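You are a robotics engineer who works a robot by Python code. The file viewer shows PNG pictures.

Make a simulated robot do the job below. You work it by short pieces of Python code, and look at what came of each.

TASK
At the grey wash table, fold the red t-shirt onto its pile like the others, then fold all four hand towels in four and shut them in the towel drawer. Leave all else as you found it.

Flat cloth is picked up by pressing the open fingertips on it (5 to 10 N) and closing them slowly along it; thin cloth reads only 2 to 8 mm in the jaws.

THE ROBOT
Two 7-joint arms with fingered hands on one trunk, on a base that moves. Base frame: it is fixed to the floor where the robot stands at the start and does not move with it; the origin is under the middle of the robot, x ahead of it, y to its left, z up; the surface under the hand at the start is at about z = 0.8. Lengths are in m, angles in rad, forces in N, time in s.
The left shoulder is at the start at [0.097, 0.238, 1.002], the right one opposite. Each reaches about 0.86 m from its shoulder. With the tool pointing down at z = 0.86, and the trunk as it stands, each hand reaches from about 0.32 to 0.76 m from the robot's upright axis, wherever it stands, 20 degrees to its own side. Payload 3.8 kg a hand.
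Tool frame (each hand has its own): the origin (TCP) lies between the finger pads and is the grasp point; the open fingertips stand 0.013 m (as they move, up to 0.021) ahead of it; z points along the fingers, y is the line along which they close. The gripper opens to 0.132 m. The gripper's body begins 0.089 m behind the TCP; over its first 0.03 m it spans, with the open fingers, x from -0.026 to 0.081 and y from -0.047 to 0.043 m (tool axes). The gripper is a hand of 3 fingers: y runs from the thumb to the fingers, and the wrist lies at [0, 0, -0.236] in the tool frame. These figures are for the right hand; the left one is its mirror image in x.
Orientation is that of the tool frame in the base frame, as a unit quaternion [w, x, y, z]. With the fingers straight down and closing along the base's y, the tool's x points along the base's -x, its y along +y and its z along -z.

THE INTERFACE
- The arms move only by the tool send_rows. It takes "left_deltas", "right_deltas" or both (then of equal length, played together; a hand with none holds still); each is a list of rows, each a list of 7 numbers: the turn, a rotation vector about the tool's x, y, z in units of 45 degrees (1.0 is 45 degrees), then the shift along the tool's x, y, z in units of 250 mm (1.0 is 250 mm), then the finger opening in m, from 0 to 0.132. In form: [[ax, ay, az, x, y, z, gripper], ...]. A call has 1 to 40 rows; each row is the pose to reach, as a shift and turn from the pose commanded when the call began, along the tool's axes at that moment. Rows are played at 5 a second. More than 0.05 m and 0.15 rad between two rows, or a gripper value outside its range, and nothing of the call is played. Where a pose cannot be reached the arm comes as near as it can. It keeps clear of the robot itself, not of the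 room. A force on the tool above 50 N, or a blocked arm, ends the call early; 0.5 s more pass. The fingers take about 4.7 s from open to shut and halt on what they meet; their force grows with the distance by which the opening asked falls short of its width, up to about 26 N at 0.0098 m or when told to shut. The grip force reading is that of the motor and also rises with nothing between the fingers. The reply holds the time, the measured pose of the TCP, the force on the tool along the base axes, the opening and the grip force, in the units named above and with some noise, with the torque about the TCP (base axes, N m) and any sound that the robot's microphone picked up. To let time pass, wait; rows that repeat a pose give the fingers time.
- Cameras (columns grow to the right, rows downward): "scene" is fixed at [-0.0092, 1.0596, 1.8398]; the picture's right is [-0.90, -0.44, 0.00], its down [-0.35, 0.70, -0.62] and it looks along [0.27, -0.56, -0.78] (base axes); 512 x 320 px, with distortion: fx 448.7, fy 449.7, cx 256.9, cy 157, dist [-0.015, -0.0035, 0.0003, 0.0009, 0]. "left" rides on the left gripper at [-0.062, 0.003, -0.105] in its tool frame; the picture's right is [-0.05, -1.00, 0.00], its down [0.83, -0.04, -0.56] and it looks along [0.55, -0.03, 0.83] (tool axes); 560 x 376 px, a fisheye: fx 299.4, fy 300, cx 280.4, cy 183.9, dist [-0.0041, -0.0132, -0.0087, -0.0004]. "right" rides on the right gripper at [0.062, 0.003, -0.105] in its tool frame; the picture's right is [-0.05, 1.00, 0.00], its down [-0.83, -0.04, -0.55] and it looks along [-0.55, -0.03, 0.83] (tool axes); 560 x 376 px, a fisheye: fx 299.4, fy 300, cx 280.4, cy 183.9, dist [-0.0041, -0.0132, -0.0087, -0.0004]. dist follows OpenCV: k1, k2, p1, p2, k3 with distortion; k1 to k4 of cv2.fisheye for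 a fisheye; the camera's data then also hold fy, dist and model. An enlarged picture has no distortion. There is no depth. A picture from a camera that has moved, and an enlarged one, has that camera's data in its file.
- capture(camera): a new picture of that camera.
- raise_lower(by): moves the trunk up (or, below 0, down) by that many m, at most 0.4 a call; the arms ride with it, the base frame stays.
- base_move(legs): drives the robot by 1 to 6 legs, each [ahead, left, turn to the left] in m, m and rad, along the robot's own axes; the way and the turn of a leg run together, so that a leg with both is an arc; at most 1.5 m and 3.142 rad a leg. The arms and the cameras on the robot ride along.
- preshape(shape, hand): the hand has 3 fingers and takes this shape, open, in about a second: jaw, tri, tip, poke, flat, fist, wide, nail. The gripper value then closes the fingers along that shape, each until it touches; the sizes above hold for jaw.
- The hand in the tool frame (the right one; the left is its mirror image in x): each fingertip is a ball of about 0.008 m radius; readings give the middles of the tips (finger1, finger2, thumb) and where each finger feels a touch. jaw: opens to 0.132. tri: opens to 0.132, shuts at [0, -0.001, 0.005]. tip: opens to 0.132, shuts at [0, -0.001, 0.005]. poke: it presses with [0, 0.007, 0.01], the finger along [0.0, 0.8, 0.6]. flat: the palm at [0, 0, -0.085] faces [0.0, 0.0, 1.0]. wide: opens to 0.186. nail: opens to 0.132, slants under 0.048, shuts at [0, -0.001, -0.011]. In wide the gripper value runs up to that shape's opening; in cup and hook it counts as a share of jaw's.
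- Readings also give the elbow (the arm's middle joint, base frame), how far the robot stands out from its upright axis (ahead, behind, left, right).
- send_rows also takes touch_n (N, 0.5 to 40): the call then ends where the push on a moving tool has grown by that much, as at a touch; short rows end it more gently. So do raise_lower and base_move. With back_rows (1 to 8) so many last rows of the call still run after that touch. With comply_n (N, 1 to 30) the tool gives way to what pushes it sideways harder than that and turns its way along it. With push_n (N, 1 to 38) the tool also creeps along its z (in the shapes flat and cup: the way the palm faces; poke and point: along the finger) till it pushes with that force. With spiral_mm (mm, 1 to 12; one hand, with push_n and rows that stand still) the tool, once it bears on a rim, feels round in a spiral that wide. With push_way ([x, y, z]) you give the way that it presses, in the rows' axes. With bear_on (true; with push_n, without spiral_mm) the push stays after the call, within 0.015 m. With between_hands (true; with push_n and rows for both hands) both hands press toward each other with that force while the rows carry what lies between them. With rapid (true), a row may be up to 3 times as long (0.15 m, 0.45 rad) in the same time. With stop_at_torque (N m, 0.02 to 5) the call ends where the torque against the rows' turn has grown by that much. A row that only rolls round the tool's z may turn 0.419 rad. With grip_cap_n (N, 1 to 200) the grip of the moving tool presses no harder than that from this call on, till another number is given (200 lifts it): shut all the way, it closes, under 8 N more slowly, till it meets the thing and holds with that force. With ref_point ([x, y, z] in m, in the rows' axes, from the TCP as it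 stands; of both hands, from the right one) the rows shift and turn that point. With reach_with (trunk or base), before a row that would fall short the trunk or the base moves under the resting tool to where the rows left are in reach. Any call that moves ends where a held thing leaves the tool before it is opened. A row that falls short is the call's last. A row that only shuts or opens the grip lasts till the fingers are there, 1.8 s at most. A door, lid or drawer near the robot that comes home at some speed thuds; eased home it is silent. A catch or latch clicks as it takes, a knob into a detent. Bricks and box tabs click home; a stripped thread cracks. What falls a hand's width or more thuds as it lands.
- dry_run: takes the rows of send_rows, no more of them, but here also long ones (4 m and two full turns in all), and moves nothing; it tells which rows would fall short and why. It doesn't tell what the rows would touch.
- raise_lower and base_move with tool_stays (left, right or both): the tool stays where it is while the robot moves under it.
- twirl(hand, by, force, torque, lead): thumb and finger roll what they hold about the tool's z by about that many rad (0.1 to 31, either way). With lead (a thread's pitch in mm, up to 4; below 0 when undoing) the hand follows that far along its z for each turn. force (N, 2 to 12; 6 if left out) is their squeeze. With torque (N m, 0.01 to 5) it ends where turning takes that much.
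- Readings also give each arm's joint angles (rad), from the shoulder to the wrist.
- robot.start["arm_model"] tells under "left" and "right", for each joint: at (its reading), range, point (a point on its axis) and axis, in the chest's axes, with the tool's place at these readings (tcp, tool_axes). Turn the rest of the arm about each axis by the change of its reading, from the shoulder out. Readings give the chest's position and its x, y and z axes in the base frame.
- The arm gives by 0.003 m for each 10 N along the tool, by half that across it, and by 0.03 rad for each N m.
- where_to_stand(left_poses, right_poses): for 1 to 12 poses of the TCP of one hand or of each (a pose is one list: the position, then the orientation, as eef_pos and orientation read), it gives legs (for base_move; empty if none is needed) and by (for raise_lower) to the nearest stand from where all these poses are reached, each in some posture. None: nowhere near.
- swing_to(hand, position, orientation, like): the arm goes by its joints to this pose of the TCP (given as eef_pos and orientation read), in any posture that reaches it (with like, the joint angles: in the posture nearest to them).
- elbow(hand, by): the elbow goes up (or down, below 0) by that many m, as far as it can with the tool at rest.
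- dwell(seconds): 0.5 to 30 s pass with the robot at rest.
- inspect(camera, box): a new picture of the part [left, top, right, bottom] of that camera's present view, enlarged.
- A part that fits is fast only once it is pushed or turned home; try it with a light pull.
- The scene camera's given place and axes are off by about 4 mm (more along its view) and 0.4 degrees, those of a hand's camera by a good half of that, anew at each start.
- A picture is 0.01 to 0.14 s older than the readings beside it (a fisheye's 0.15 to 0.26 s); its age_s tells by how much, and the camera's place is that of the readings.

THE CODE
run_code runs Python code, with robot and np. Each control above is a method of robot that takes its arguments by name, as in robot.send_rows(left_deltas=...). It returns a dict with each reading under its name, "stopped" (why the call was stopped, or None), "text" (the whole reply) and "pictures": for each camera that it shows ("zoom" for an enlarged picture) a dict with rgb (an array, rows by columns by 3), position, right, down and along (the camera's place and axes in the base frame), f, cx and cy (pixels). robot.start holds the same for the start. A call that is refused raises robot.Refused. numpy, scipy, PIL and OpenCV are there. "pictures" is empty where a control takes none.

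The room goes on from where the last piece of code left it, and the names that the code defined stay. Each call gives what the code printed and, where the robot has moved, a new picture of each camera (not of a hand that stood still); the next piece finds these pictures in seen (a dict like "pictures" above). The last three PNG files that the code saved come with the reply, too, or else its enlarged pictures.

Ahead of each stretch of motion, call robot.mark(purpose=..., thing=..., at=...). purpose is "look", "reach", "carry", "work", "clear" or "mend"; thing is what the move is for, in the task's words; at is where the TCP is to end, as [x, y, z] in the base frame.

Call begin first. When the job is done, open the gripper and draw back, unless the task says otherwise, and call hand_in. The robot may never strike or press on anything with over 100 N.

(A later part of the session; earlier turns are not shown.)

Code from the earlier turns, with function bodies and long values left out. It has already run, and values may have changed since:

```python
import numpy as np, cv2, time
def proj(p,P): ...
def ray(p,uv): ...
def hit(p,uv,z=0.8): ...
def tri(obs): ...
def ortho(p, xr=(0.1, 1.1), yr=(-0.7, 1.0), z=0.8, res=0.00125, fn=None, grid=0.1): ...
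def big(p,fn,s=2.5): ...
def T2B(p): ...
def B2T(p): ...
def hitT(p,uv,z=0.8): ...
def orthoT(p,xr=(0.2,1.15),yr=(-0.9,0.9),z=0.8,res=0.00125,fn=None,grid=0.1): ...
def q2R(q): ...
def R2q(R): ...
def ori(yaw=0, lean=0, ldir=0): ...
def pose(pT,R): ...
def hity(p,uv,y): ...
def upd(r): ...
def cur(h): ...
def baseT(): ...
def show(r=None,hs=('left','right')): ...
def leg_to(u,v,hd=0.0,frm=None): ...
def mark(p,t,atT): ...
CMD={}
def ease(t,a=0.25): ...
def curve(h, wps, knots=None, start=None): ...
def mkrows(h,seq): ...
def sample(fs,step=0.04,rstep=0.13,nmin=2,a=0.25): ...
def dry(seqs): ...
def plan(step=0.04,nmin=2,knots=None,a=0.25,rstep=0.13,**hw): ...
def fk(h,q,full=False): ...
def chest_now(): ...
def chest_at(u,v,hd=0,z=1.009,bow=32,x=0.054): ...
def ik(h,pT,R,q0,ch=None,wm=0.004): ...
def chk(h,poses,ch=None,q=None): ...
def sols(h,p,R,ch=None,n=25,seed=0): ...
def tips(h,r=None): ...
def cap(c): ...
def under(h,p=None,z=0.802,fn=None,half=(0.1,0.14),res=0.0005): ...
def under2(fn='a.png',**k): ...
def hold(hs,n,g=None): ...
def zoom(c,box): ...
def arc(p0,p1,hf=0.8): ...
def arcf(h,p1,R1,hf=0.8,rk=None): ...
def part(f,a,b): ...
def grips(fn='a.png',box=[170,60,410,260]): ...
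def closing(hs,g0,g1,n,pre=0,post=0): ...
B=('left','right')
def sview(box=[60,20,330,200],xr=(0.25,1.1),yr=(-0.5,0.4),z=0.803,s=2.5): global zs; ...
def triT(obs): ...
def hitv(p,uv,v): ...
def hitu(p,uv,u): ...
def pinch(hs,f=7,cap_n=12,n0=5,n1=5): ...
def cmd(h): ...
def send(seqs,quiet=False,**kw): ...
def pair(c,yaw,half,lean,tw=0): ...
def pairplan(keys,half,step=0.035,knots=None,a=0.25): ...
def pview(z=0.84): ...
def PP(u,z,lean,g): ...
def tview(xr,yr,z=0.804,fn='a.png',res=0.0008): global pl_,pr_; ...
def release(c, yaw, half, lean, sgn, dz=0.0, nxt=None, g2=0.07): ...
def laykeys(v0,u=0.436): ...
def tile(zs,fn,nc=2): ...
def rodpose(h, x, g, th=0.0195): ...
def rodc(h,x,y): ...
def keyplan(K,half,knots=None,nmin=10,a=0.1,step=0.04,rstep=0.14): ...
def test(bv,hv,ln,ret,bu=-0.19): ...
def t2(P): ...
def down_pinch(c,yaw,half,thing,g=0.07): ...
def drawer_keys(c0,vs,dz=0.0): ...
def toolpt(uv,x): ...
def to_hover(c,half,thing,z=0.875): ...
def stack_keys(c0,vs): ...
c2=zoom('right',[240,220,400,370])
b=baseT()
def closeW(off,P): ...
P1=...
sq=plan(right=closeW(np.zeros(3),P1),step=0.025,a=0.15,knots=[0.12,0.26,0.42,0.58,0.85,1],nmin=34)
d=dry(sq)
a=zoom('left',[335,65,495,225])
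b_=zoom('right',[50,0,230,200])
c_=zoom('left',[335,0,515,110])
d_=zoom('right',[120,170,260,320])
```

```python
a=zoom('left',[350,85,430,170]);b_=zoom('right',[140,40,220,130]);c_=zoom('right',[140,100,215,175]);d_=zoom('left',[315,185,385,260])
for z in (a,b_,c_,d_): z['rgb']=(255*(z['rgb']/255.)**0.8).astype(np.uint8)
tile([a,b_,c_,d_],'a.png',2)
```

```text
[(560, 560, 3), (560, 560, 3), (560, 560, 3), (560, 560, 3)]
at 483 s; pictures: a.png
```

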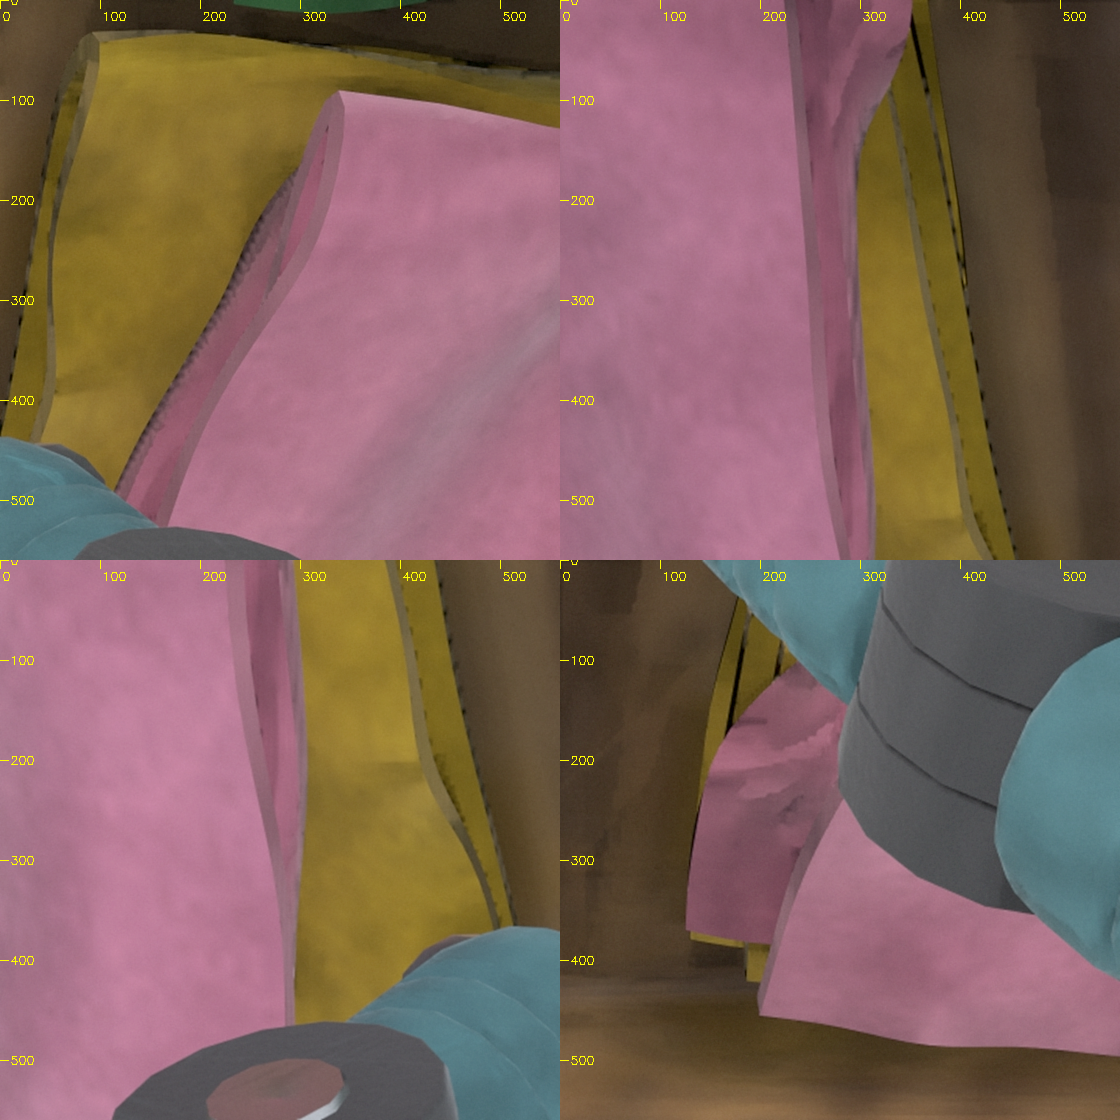

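```python
for z_ in (0.708,0.715):
    print(z_,'roll L',hitT(a,np.array([(295,175),(262,215),(230,270),(170,380),(115,490)]),z_).round(3).tolist())
    print(z_,'roll R',hitT(b_,np.array([(350,30),(325,100),(296,170),(300,330),(312,550)]),z_).round(3).tolist())
print('yellow top hem',hitT(a,np.array([(95,35),(52,230),(48,420)]),0.70).round(3).tolist(),hitT(b_,np.array([(335,110),(370,330),(410,530)]),0.70).round(3).tolist())
print('pink top hem',hitT(a,np.array([(340,95),(300,260),(170,510)]),0.73).round(3).tolist(),hitT(b_,np.array([(232,10),(255,300),(283,550)]),0.725).round(3).tolist())
print('flap',hitT(d_,np.array([(128,368),(145,210),(230,105)]),0.70).round(3).tolist(),'top corner',hitT(d_,(200,455),0.715))
```

```text
0.708 roll L [[0.137, 0.593, 0.708], [0.132, 0.586, 0.708], [0.129, 0.576, 0.708], [0.123, 0.554, 0.708], [0.118, 0.53, 0.708]]
0.708 roll R [[0.095, 0.456, 0.708], [0.102, 0.467, 0.708], [0.111, 0.478, 0.708], [0.118, 0.507, 0.708], [0.127, 0.553, 0.708]]
0.715 roll L [[0.133, 0.595, 0.715], [0.129, 0.588, 0.715], [0.126, 0.578, 0.715], [0.12, 0.557, 0.715], [0.114, 0.534, 0.715]]
0.715 roll R [[0.092, 0.456, 0.715], [0.099, 0.466, 0.715], [0.107, 0.477, 0.715], [0.114, 0.505, 0.715], [0.124, 0.55, 0.715]]
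yellow top hem [[0.098, 0.614, 0.7], [0.098, 0.58, 0.7], [0.105, 0.542, 0.7]] [[0.104, 0.47, 0.7], [0.107, 0.51, 0.7], [0.108, 0.552, 0.7]]
pink top hem [[0.128, 0.613, 0.73], [0.129, 0.586, 0.73], [0.118, 0.538, 0.73]] [[0.107, 0.451, 0.725], [0.117, 0.497, 0.725], [0.125, 0.546, 0.725]]
flap [[0.093, 0.405, 0.7], [0.091, 0.444, 0.7], [0.102, 0.468, 0.7]] top corner [[0.1045 0.3966 0.715 ]]
at 483 s; pictures: none, as the robot has not moved
```

```python
sq0=plan(right=[(np.array([-0.028,0.492,0.80]),ori(90,12,0),0.03)],step=0.025,a=0.3,nmin=5)
print(dry(sq0))
mark('reach','towel drawer',sq0['right'][-1][0])
r=send(sq0)
a=zoom('right',[40,0,220,200]);b_=zoom('right',[90,0,190,100])
for z in (a,b_): z['rgb']=(255*(z['rgb']/255.)**0.75).astype(np.uint8)
tile([a,b_],'a.png',2)
```

```text
every row is in reach
t 484.3 stopped None base [-0.3901  0.5635 -0.0006] chest [-0.3596  0.5634  1.1118] bow 22.4
right [-0.0284  0.4921  0.8002] z [ 0.21  0.   -0.98] y [-0.98  0.   -0.21] F [-0.7 -0.3  0.3] w 0.0286 g 0.0 q [1.545, 0.824, -1.311, 2.328, 1.07, -1.623, -1.314] el [-0.03  0.2   1.04]
  >> right joints allow a turn about the tool's z of: [4.538, -2.618]
  >> stops so far: 1
[(560, 560, 3), (560, 560, 3)]
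at 484 s; pictures: scene, right, a.png
```

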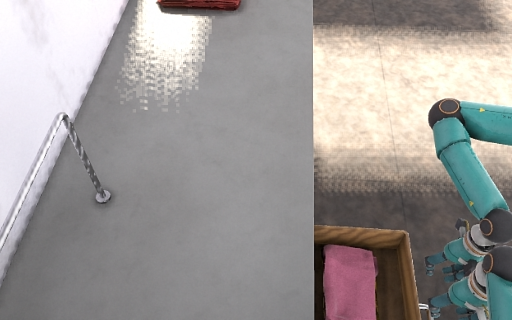

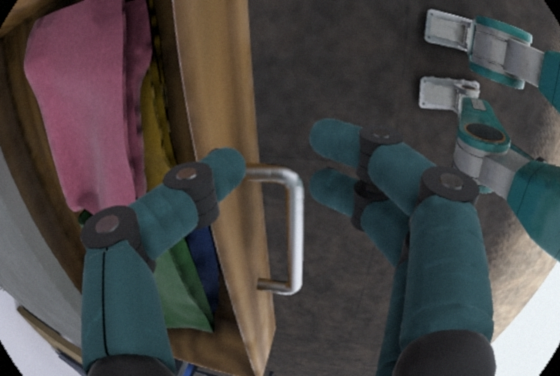

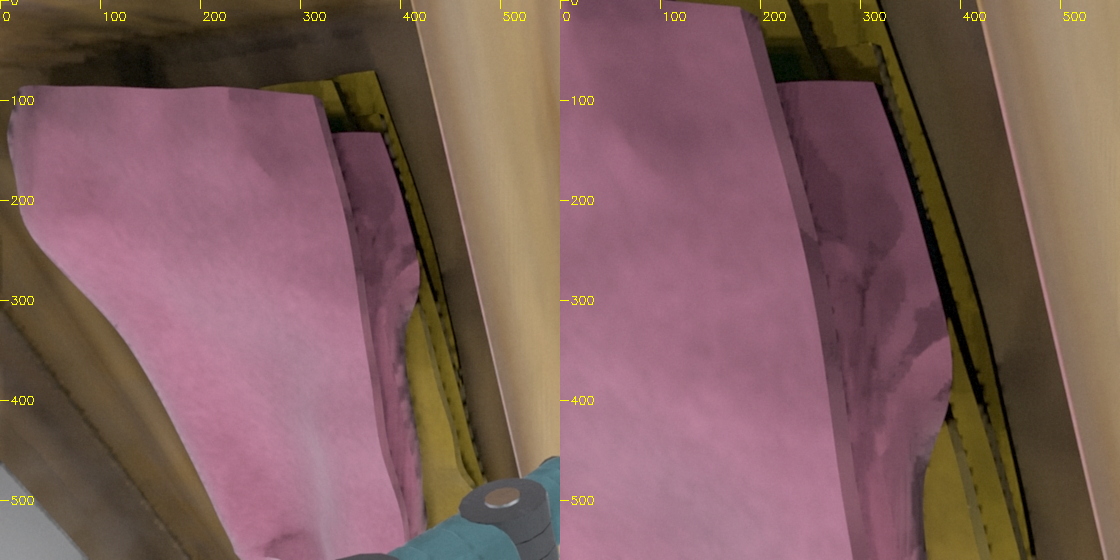

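```python
vs=0.507;hf=0.06
def kw(K,half=hf): return {h:[pair(k[0],k[1],half,k[2])[i][:2]+(k[3],) for k in K] for i,h in enumerate(B)}
Kall=[([0.03,0.53,0.86],90,10,0.04),([0.17,vs,0.83],90,15,0.042),([0.228,vs,0.74],90,17,0.042),([0.212,vs,0.72],90,4,0.042),([0.19,vs,0.76],90,0,0.04),([0.11,vs,0.87],90,-15,0.04),([0.10,vs,0.83],90,-30,0.04),([0.15,vs,0.77],90,-20,0.04),([0.19,vs,0.74],90,-5,0.04)]
b=baseT()
for bu,bv in ((b[0],b[1]),(-0.36,0.53),(-0.33,0.52)):
    off=np.array([b[0]-bu,b[1]-bv,0])
    sq=plan(**kw([(np.array(k[0])+off,)+k[1:] for k in Kall]));print(bu,bv,dry(sq))
```

```text
-0.39012523793528864 0.5634972925630914 every row is in reach
-0.36 0.53 every row is in reach
-0.33 0.52 every row is in reach
at 484 s; pictures: scene
```

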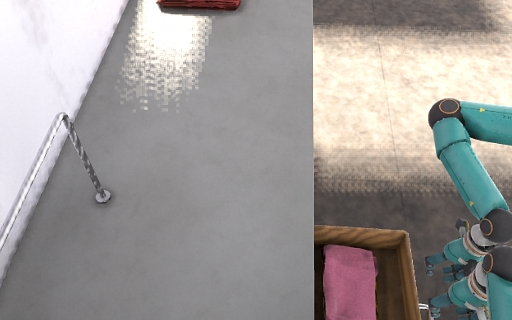

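```python
K=[([0.0,0.54,0.86],90,10,0.036),([0.15,vs+0.003,0.84],90,15,0.042),([0.224,vs,0.765],90,17,0.042)]
sq=keyplan(K,hf,nmin=12,a=0.2,step=0.04)
d=dry(sq);print(len(sq['left']),d);assert 'every row' in d
mark('mend','pink hand towel',sq['left'][-1][0])
r=send(sq)
tview((0.0,0.32),(0.33,0.69),z=0.725,fn='b.png',res=0.0006)
```

```text
12 every row is in reach
t 487.1 stopped None base [-0.3901  0.5635 -0.0006] chest [-0.3595  0.5635  1.1118] bow 22.4
left [0.2244 0.5672 0.7645] z [ 0.29 -0.   -0.96] y [-0.96 -0.   -0.29] F [-0.7  0.5  0.2] w 0.0407 g 0.1 q [1.674, 0.487, -1.309, 1.243, -2.042, 1.3, 1.171] el [-0.    0.82  1.04]
right [0.2239 0.4469 0.7642] z [ 0.28  0.   -0.96] y [-0.96 -0.   -0.28] F [-0.7 -0.1  0.7] w 0.0404 g 0.1 q [1.557, 0.777, -1.243, 1.463, 1.101, -1.281, -2.066] el [-0.02  0.21  1.04]
  >> left joints allow a turn about the tool's z of: [4.189, -2.269]
  >> right joints allow a turn about the tool's z of: [6.283, -1.047]
  >> stops so far: 1
at 487 s; pictures: scene, right, left, b.png
```

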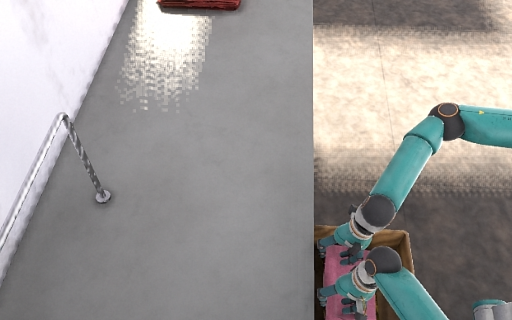

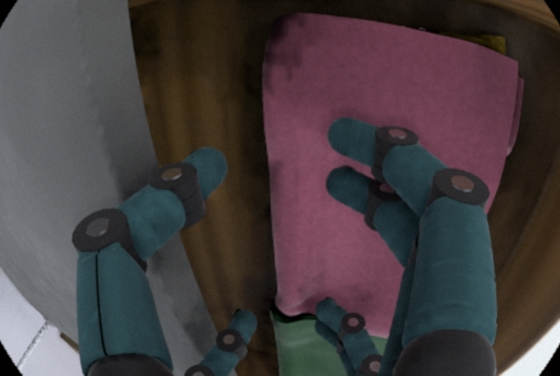

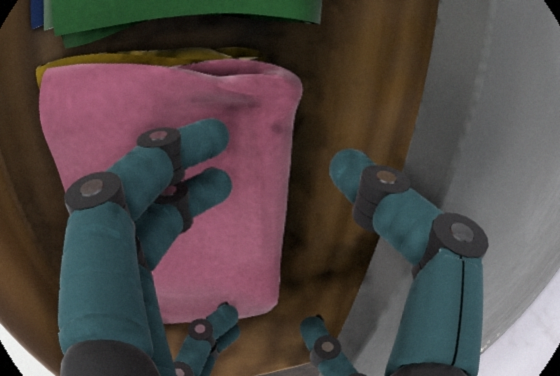

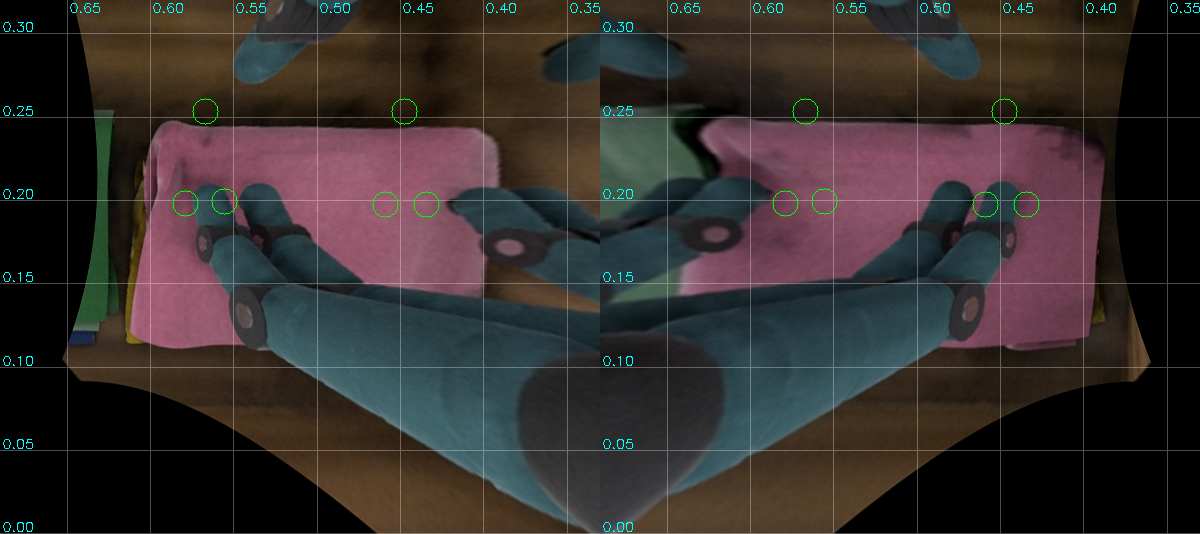

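```python
K=[([0.226,vs,0.737],90,17,0.042),([0.222,vs,0.7245],90,13,0.042),([0.211,vs,0.7205],90,5,0.042)]
sq=keyplan(K,hf,nmin=9,a=0.2,step=0.012)
d=dry(sq);print(len(sq['left']),d);assert 'every row' in d
mark('mend','pink hand towel',sq['left'][-1][0])
r=send(sq)
grips(box=[150,0,410,260])
```

```text
9 every row is in reach
t 489.4 stopped None base [-0.3901  0.5635 -0.0006] chest [-0.3597  0.5634  1.1118] bow 22.4
left [0.2117 0.5667 0.7216] z [ 0.09  0.   -1.  ] y [-1.   -0.   -0.09] F [0.8 0.2 3. ] w 0.0409 g 0.0 q [1.644, 0.363, -1.278, 0.946, -1.88, 1.33, 0.946] el [-0.01  0.78  1.02]
right [0.211  0.447  0.7214] z [ 0.09 -0.   -1.  ] y [-1.   -0.   -0.09] F [ 1.1 -0.   3.4] w 0.0408 g 0.0 q [1.538, 0.665, -1.236, 1.216, 1.26, -1.33, -2.25] el [-0.02  0.24  1.02]
  >> left joints allow a turn about the tool's z of: [3.84, -2.094]
  >> right joints allow a turn about the tool's z of: [6.283, -0.698]
  >> stops so far: 1
at 489 s; pictures: scene, right, left, a.png
```

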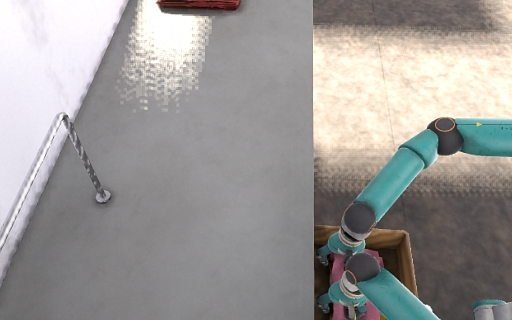

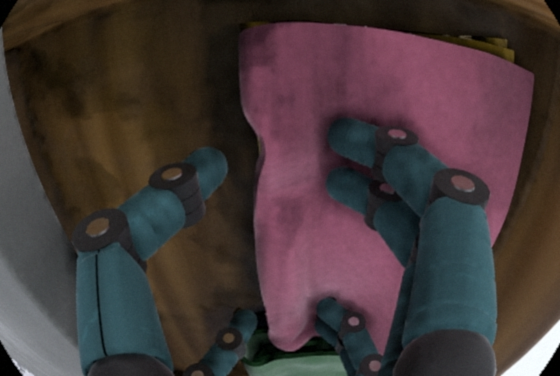

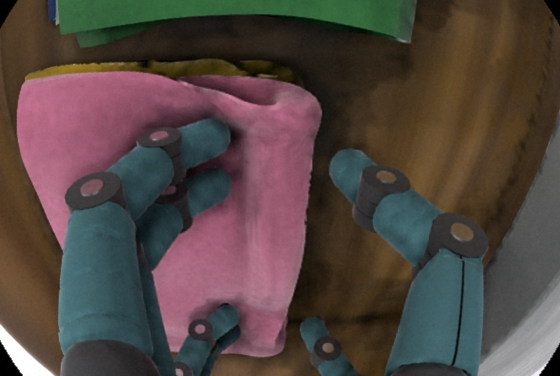

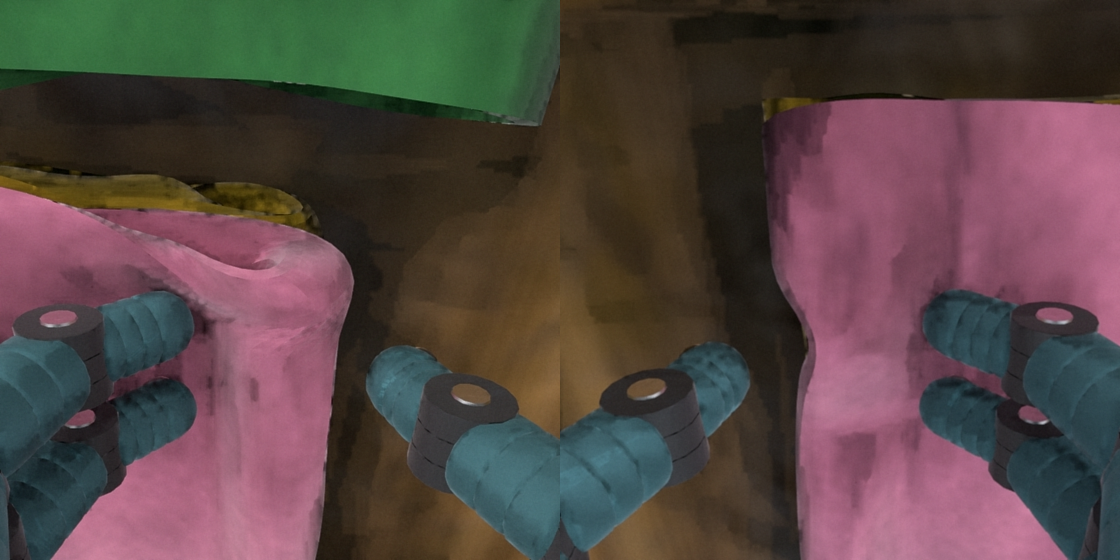

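```python
rows=[(0.210,0.7205,4),(0.209,0.720,3),(0.208,0.7195,2),(0.207,0.7192,1.5),(0.206,0.719,1),(0.205,0.719,1),(0.205,0.719,1),(0.205,0.719,1),(0.205,0.719,1),(0.205,0.719,1),(0.205,0.719,1),(0.205,0.719,1)]
sq={h:[pair([u_,vs,z_],90,hf,l_)[i][:2]+(0.0,) for u_,z_,l_ in rows] for i,h in enumerate(B)}
r=send(sq,push_n=3.5,grip_cap_n=12)
print(r['left_fingertips'],r['right_fingertips'])
grips(box=[150,0,410,260])
```

```text
t 492.1 stopped None base [-0.3901  0.5635 -0.0006] chest [-0.3601  0.5634  1.1118] bow 22.4
left [0.2045 0.5662 0.7192] z [ 0.02 -0.   -1.  ] y [-1.    0.   -0.02] F [-1.  -0.9  3.2] w 0.0047 g 12.0 q [1.649, 0.328, -1.26, 0.862, -1.826, 1.368, 0.88] el [-0.01  0.77  1.02]
right [0.2044 0.4478 0.7206] z [ 0.01 -0.   -1.  ] y [-1.   -0.   -0.01] F [-1.5  0.8  3.5] w 0.0059 g 11.5 q [1.546, 0.635, -1.225, 1.145, 1.318, -1.377, -2.304] el [-0.01  0.25  1.02]
  >> left_mean force: [-1.05, -1.17, 3.05]
  >> right_mean force: [-1.56, -0.01, 3.59]
  >> left joints allow a turn about the tool's z of: [3.84, -2.094]
  >> right joints allow a turn about the tool's z of: [6.283, -0.698]
  >> stops so far: 1
[[-0.0117, 0.0124, 0.006], [0.012, 0.013, 0.0056], [0.0004, -0.0115, 0.0043]] [[0.0115, 0.0111, 0.0065], [-0.0121, 0.0154, 0.0068], [-0.0002, -0.0112, 0.0042]]
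at 492 s; pictures: scene, right, left, a.png
```

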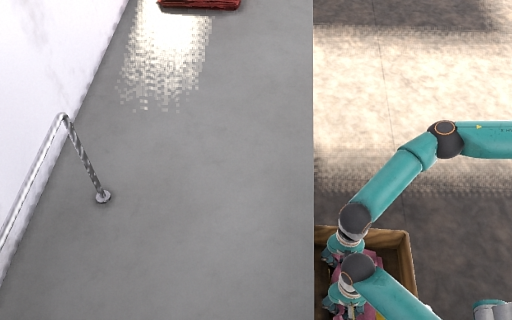

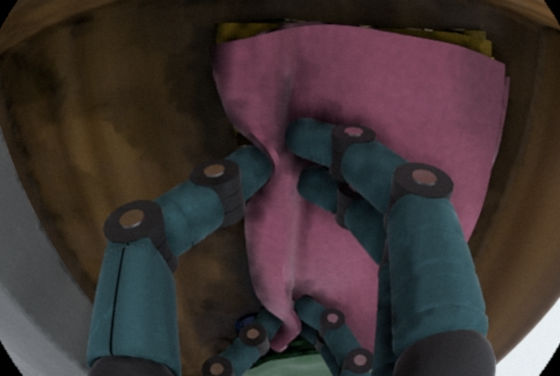

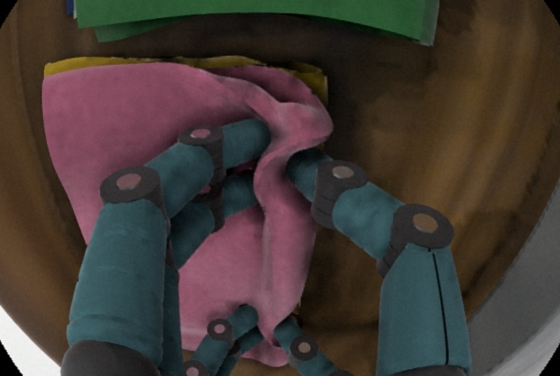

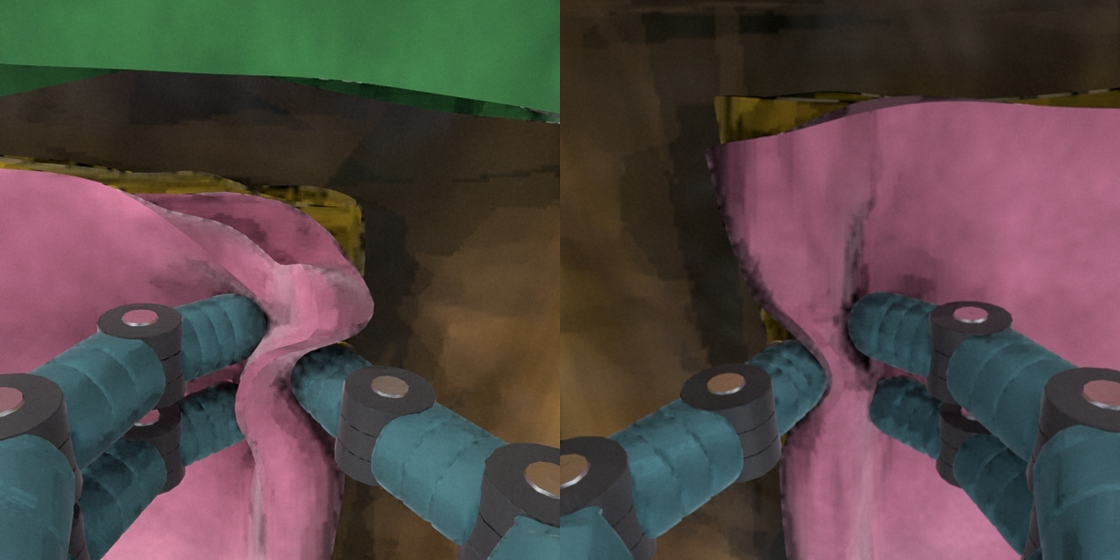

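```python
c0=(cmd('left')[0]+cmd('right')[0])/2
sq=pairplan([(c0,90,1),([0.201,vs,0.74],90,0),([0.188,vs,0.765],90,-4)],hf,step=0.012,a=0.3)
mark('mend','pink hand towel',sq['left'][-1][0])
r=send(sq)
grips(box=[150,0,410,260])
```

```text
t 493.7 stopped None base [-0.3901  0.5635 -0.0006] chest [-0.3596  0.5634  1.1118] bow 22.4
left [0.189  0.568  0.7632] z [-0.07  0.   -1.  ] y [-1.   -0.    0.07] F [-0.6 -0.9 -0.2] w 0.0044 g 12.4 q [1.698, 0.374, -1.222, 0.927, -1.74, 1.503, 0.897] el [-0.    0.78  1.04]
right [0.1882 0.4465 0.7637] z [-0.07  0.   -1.  ] y [-1.    0.    0.07] F [-0.6  1.3  0.3] w 0.0044 g 11.9 q [1.59, 0.679, -1.183, 1.208, 1.405, -1.508, -2.29] el [-0.01  0.24  1.04]
  >> left joints allow a turn about the tool's z of: [3.84, -2.094]
  >> right joints allow a turn about the tool's z of: [5.411, -0.698]
  >> stops so far: 1
at 494 s; pictures: scene, right, left, a.png
```

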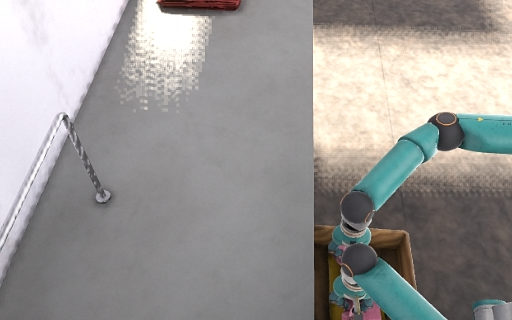

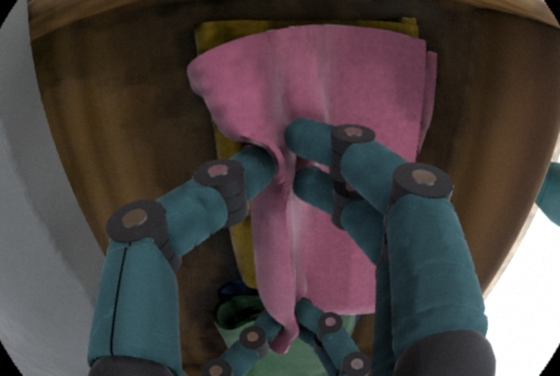

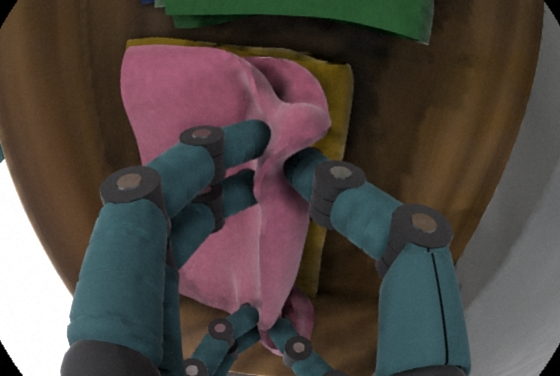

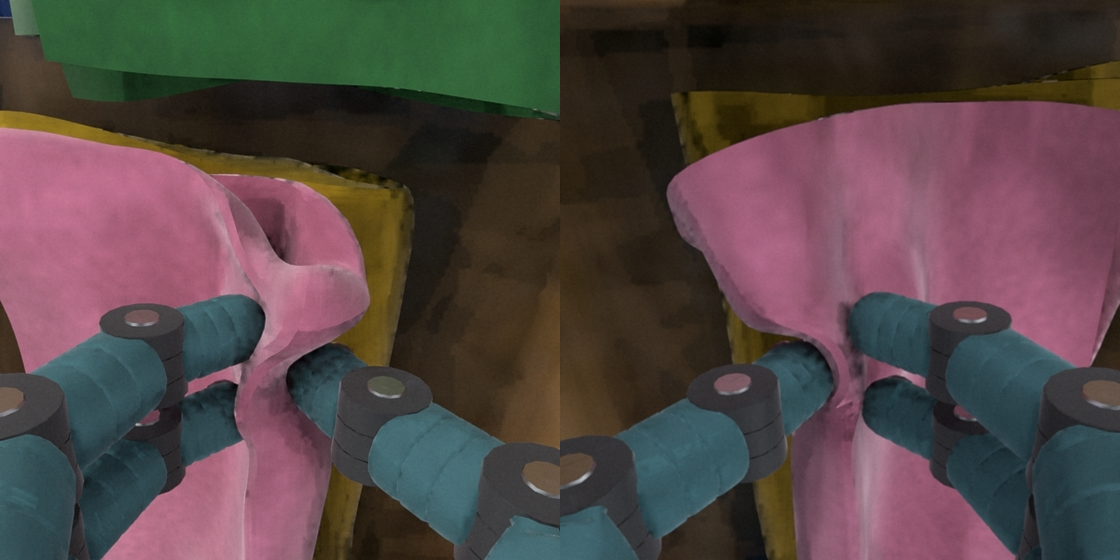

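```python
c0=(cmd('left')[0]+cmd('right')[0])/2
sq=pairplan([(c0,90,-4),([0.152,vs,0.812],90,-8),([0.128,vs,0.86],90,-6),([0.122,vs,0.888],90,-3)],hf,step=0.02,a=0.3)
d=dry(sq);print(len(sq['left']),d);assert 'every row' in d
mark('mend','pink hand towel',sq['left'][-1][0])
r=send(sq)
grips(box=[150,0,410,260])
zs=zoom('scene',[300,225,420,320]);big(zs,'s.png',2.4)
```

```text
11 every row is in reach
t 496.2 stopped None base [-0.3901  0.5635 -0.0006] chest [-0.3595  0.5635  1.1118] bow 22.4
left [0.1234 0.5678 0.8864] z [-0.06  0.   -1.  ] y [-1.   -0.    0.06] F [-0.8 -0.7 -0.4] w 0.0044 g 12.3 q [1.794, 0.579, -1.127, 1.435, -1.628, 1.703, 1.229] el [0.01 0.84 1.09]
right [0.1225 0.4461 0.8863] z [-0.05 -0.   -1.  ] y [-1.    0.    0.05] F [-0.4  0.9  0.2] w 0.0042 g 12.6 q [1.686, 0.885, -1.082, 1.655, 1.545, -1.695, -2.011] el [-0.02  0.19  1.09]
  >> left joints allow a turn about the tool's z of: [4.189, -1.745]
  >> right joints allow a turn about the tool's z of: [5.061, -0.873]
  >> stops so far: 1
at 497 s; pictures: scene, right, left, a.png, s.png
```

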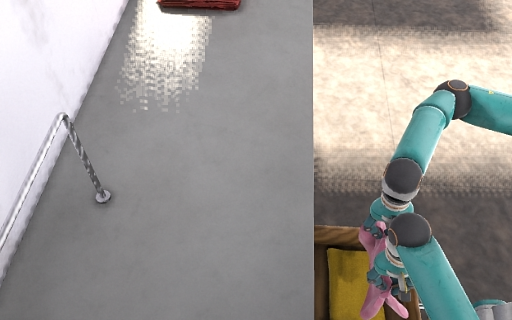

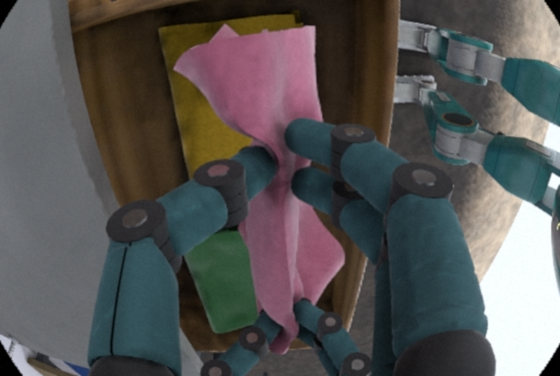

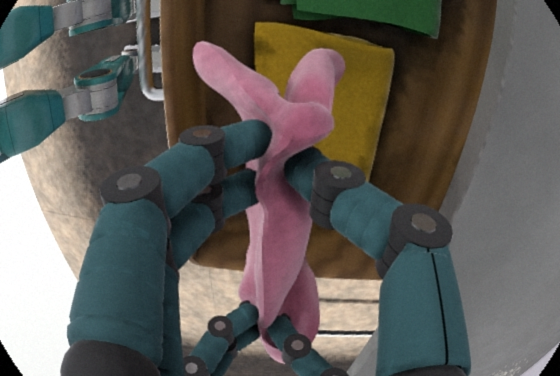

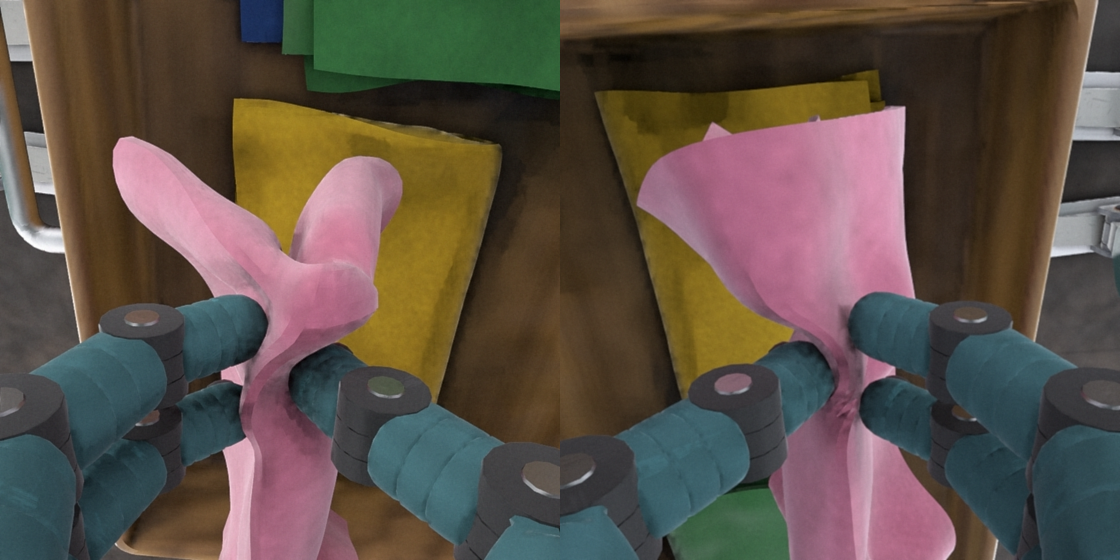

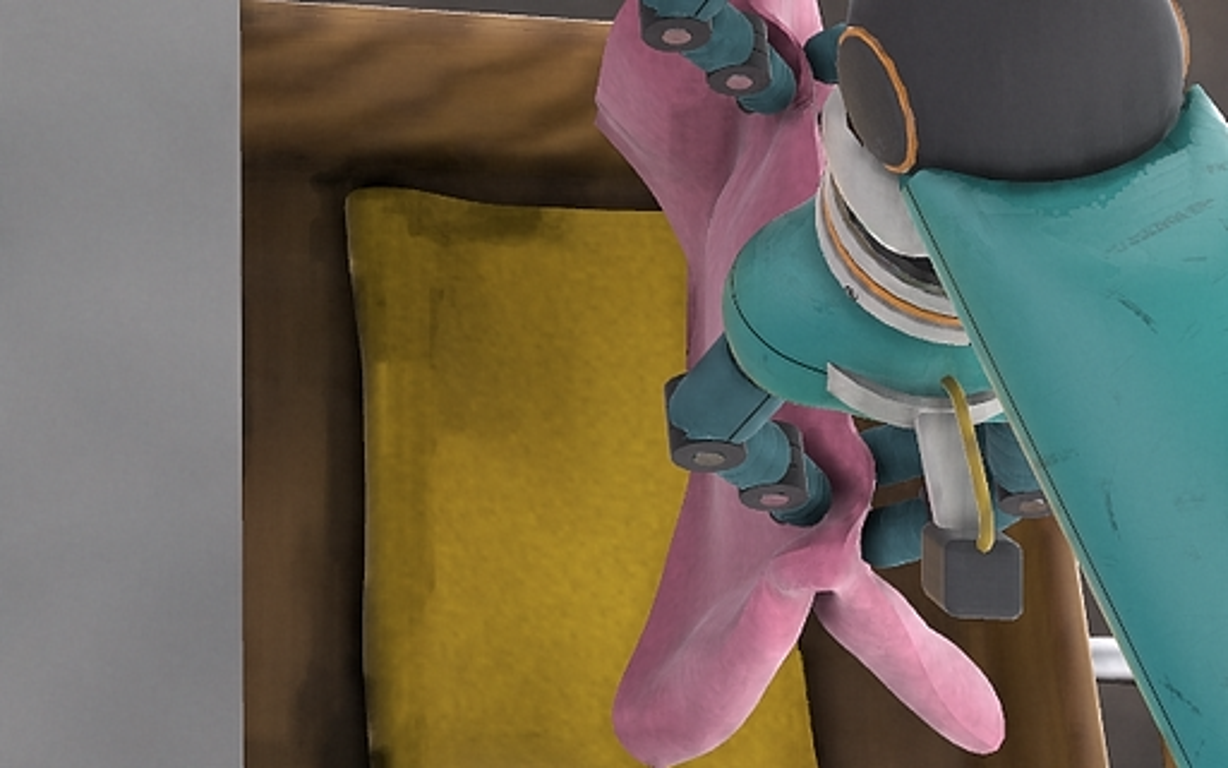

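```python
gl=zoom('left',[150,0,410,260]);gr=zoom('right',[150,0,410,260]);k=2.4
print('far closed',triT([(zs,(650/k,762/k)),(gl,(372,158))]))
print('near closed',triT([(zs,(988/k,752/k)),(gl,(128,138))]))
print('far open outer',triT([(zs,(597/k,120/k)),(gr,(152,123))]))
for v_ in (0.385,0.395): print('near open outer',hitv(gr,(344,107),v_),'inner',hitv(gr,(256,116),v_+0.012))
print('yellow',hitT(gl,np.array([(234,100),(500,146)]),0.70).round(3).tolist(),hitT(gr,np.array([(37,92),(308,82),(318,71)]),0.695).round(3).tolist())
tile([zoom('right',[190,10,330,90]),zoom('left',[180,25,360,120])],'a.png')
```

```text
far closed (array([0.1541, 0.5984, 0.7426]), array([0.0012, 0.0012]))
near closed (array([0.0633, 0.6043, 0.7865]), array([0.0017, 0.0017]))
far open outer (array([0.1624, 0.3995, 0.7719]), array([0.0007, 0.0007]))
near open outer [[0.1223 0.385  0.9742]] inner [[0.1242 0.397  0.8032]]
near open outer [[0.0987 0.395  0.8212]] inner [[0.1236 0.407  0.6597]]
yellow [[0.089, 0.614, 0.7], [0.222, 0.601, 0.7]] [[0.229, 0.388, 0.695], [0.097, 0.392, 0.695], [0.092, 0.387, 0.695]]
[(560, 560, 3), (560, 560, 3)]
at 497 s; pictures: a.png
```

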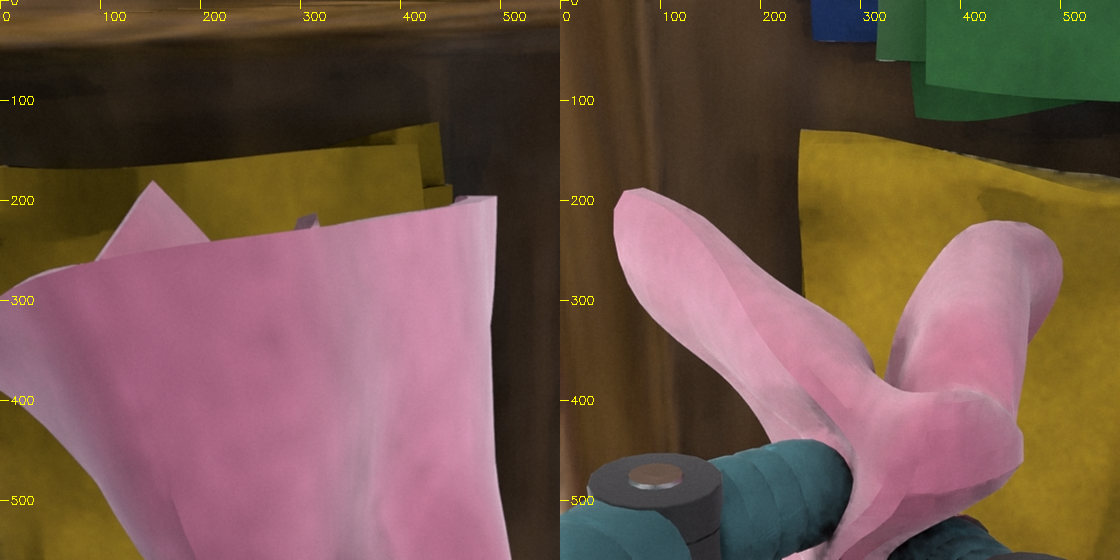

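```python
c0=(cmd('left')[0]+cmd('right')[0])/2
keys=[(c0,90,-3),([0.113,vs,0.872],90,-22),([0.114,vs,0.853],90,-33),([0.143,vs,0.823],90,-32),([0.172,vs,0.787],90,-23),([0.196,vs,0.756],90,-10),([0.211,vs,0.738],90,1)]
sq=pairplan(keys,hf,step=0.025,a=0.15,knots=[0.22,0.38,0.54,0.70,0.86,1])
d=dry(sq);print(len(sq['left']),d)
```

```text
14 left hand would fall short: row 7, 8, 9, 10 (row 7: the arm is stretched; short by 0.004 m and 0.0 rad; another posture of the arm reaches the last pose; with reach_with the robot looks for a place from which the rows are in reach)
at 497 s; pictures: scene
```

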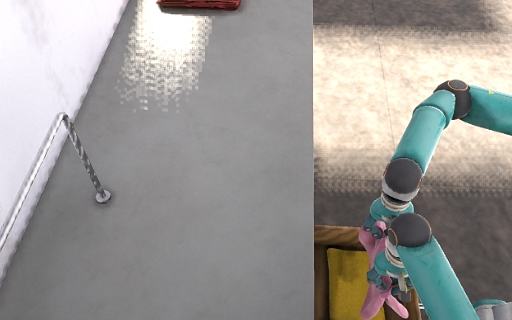

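```python
keys=[(c0,90,-3),([0.112,vs,0.872],90,-21),([0.113,vs,0.853],90,-31),([0.143,vs,0.823],90,-26),([0.172,vs,0.787],90,-16),([0.196,vs,0.756],90,-6),([0.211,vs,0.738],90,1)]
sq=pairplan(keys,hf,step=0.022,a=0.15,knots=[0.22,0.38,0.54,0.70,0.86,1])
d=dry(sq);print(len(sq['left']),d);assert 'every row' in d
mark('mend','pink hand towel',sq['left'][-1][0])
r=send(sq)
grips(box=[150,0,410,260])
tview((0.0,0.32),(0.33,0.69),z=0.715,fn='b.png',res=0.0006)
```

```text
16 every row is in reach
t 500.7 stopped None base [-0.3901  0.5635 -0.0006] chest [-0.3596  0.5633  1.1118] bow 22.4
left [0.2115 0.5672 0.7366] z [ 0.02  0.   -1.  ] y [-1.   -0.   -0.02] F [-1.1 -2.5  0.1] w 0.0041 g 12.0 q [1.747, 0.351, -1.422, 0.852, -1.646, 1.316, 0.88] el [0.   0.77 1.05]
right [0.2115 0.4468 0.7364] z [ 0.02  0.01 -1.  ] y [-1.    0.   -0.02] F [-0.7  2.8  0.9] w 0.0036 g 12.3 q [1.628, 0.663, -1.333, 1.141, 1.429, -1.328, -2.3] el [-0.01  0.25  1.04]
  >> left joints allow a turn about the tool's z of: [3.84, -2.094]
  >> right joints allow a turn about the tool's z of: [5.411, -0.698]
  >> stops so far: 1
at 501 s; pictures: scene, right, left, a.png, b.png
```

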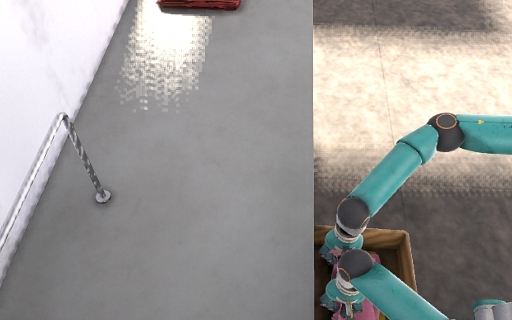

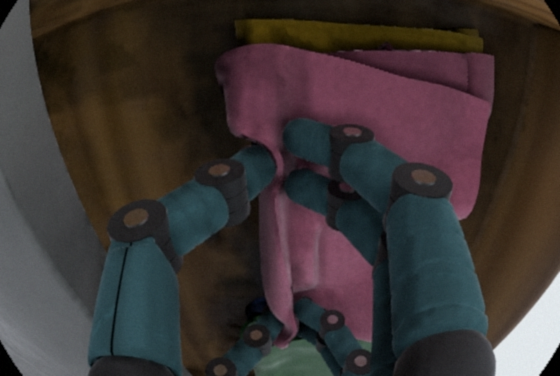

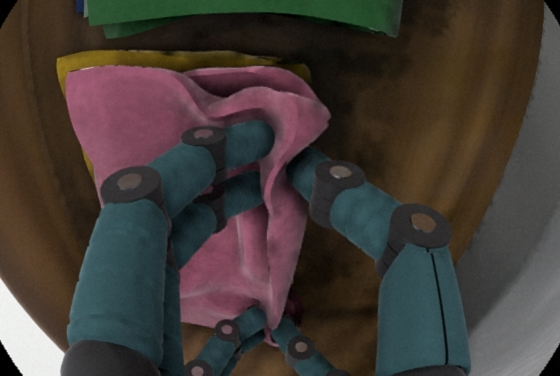

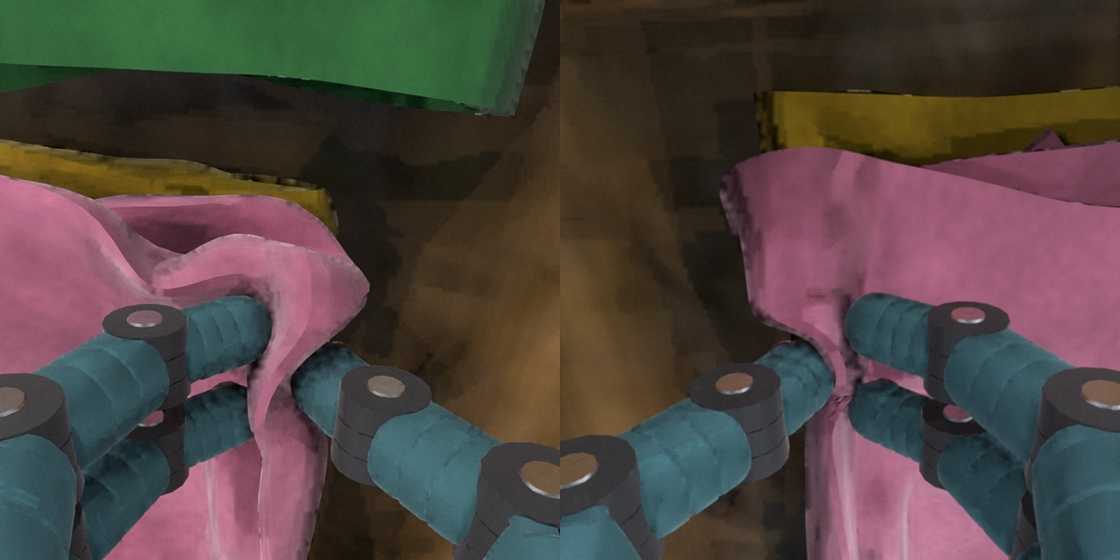

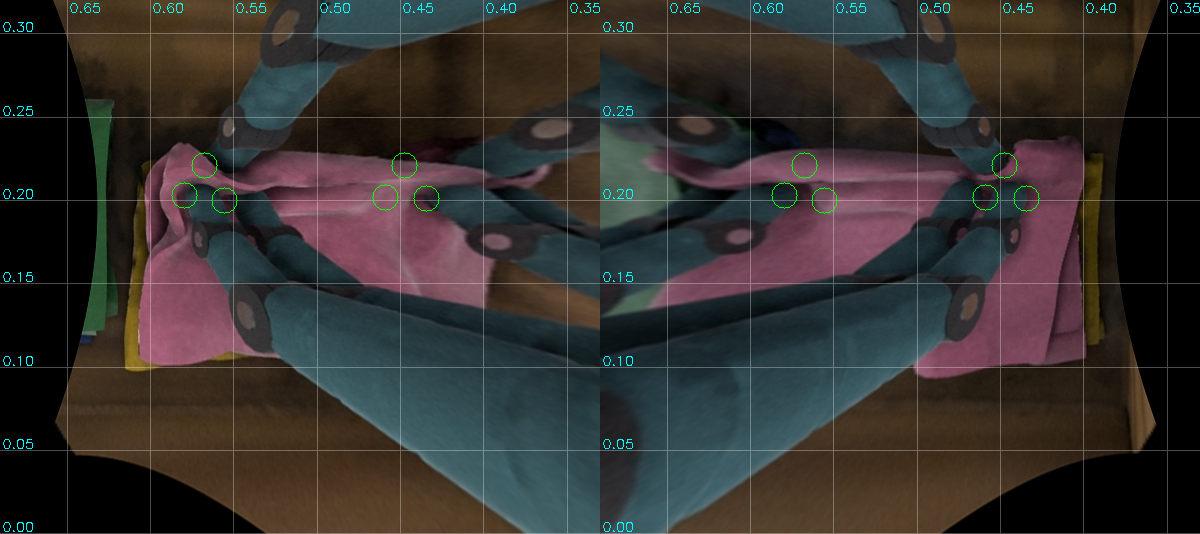

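```python
a=zoom('right',[300,10,520,130]);b_=zoom('right',[340,20,420,80]);c_=zoom('right',[400,130,520,260]);d_=zoom('left',[40,30,230,200])
for z in (a,b_,c_,d_): z['rgb']=(255*(z['rgb']/255.)**0.7).astype(np.uint8)
tile([a,b_,c_,d_],'a.png',2)
zs=zoom('scene',[310,235,400,320]);big(zs,'s.png',2.4)
```

```text
[(560, 560, 3), (560, 560, 3), (560, 560, 3), (560, 560, 3)]
at 501 s; pictures: a.png, s.png
```

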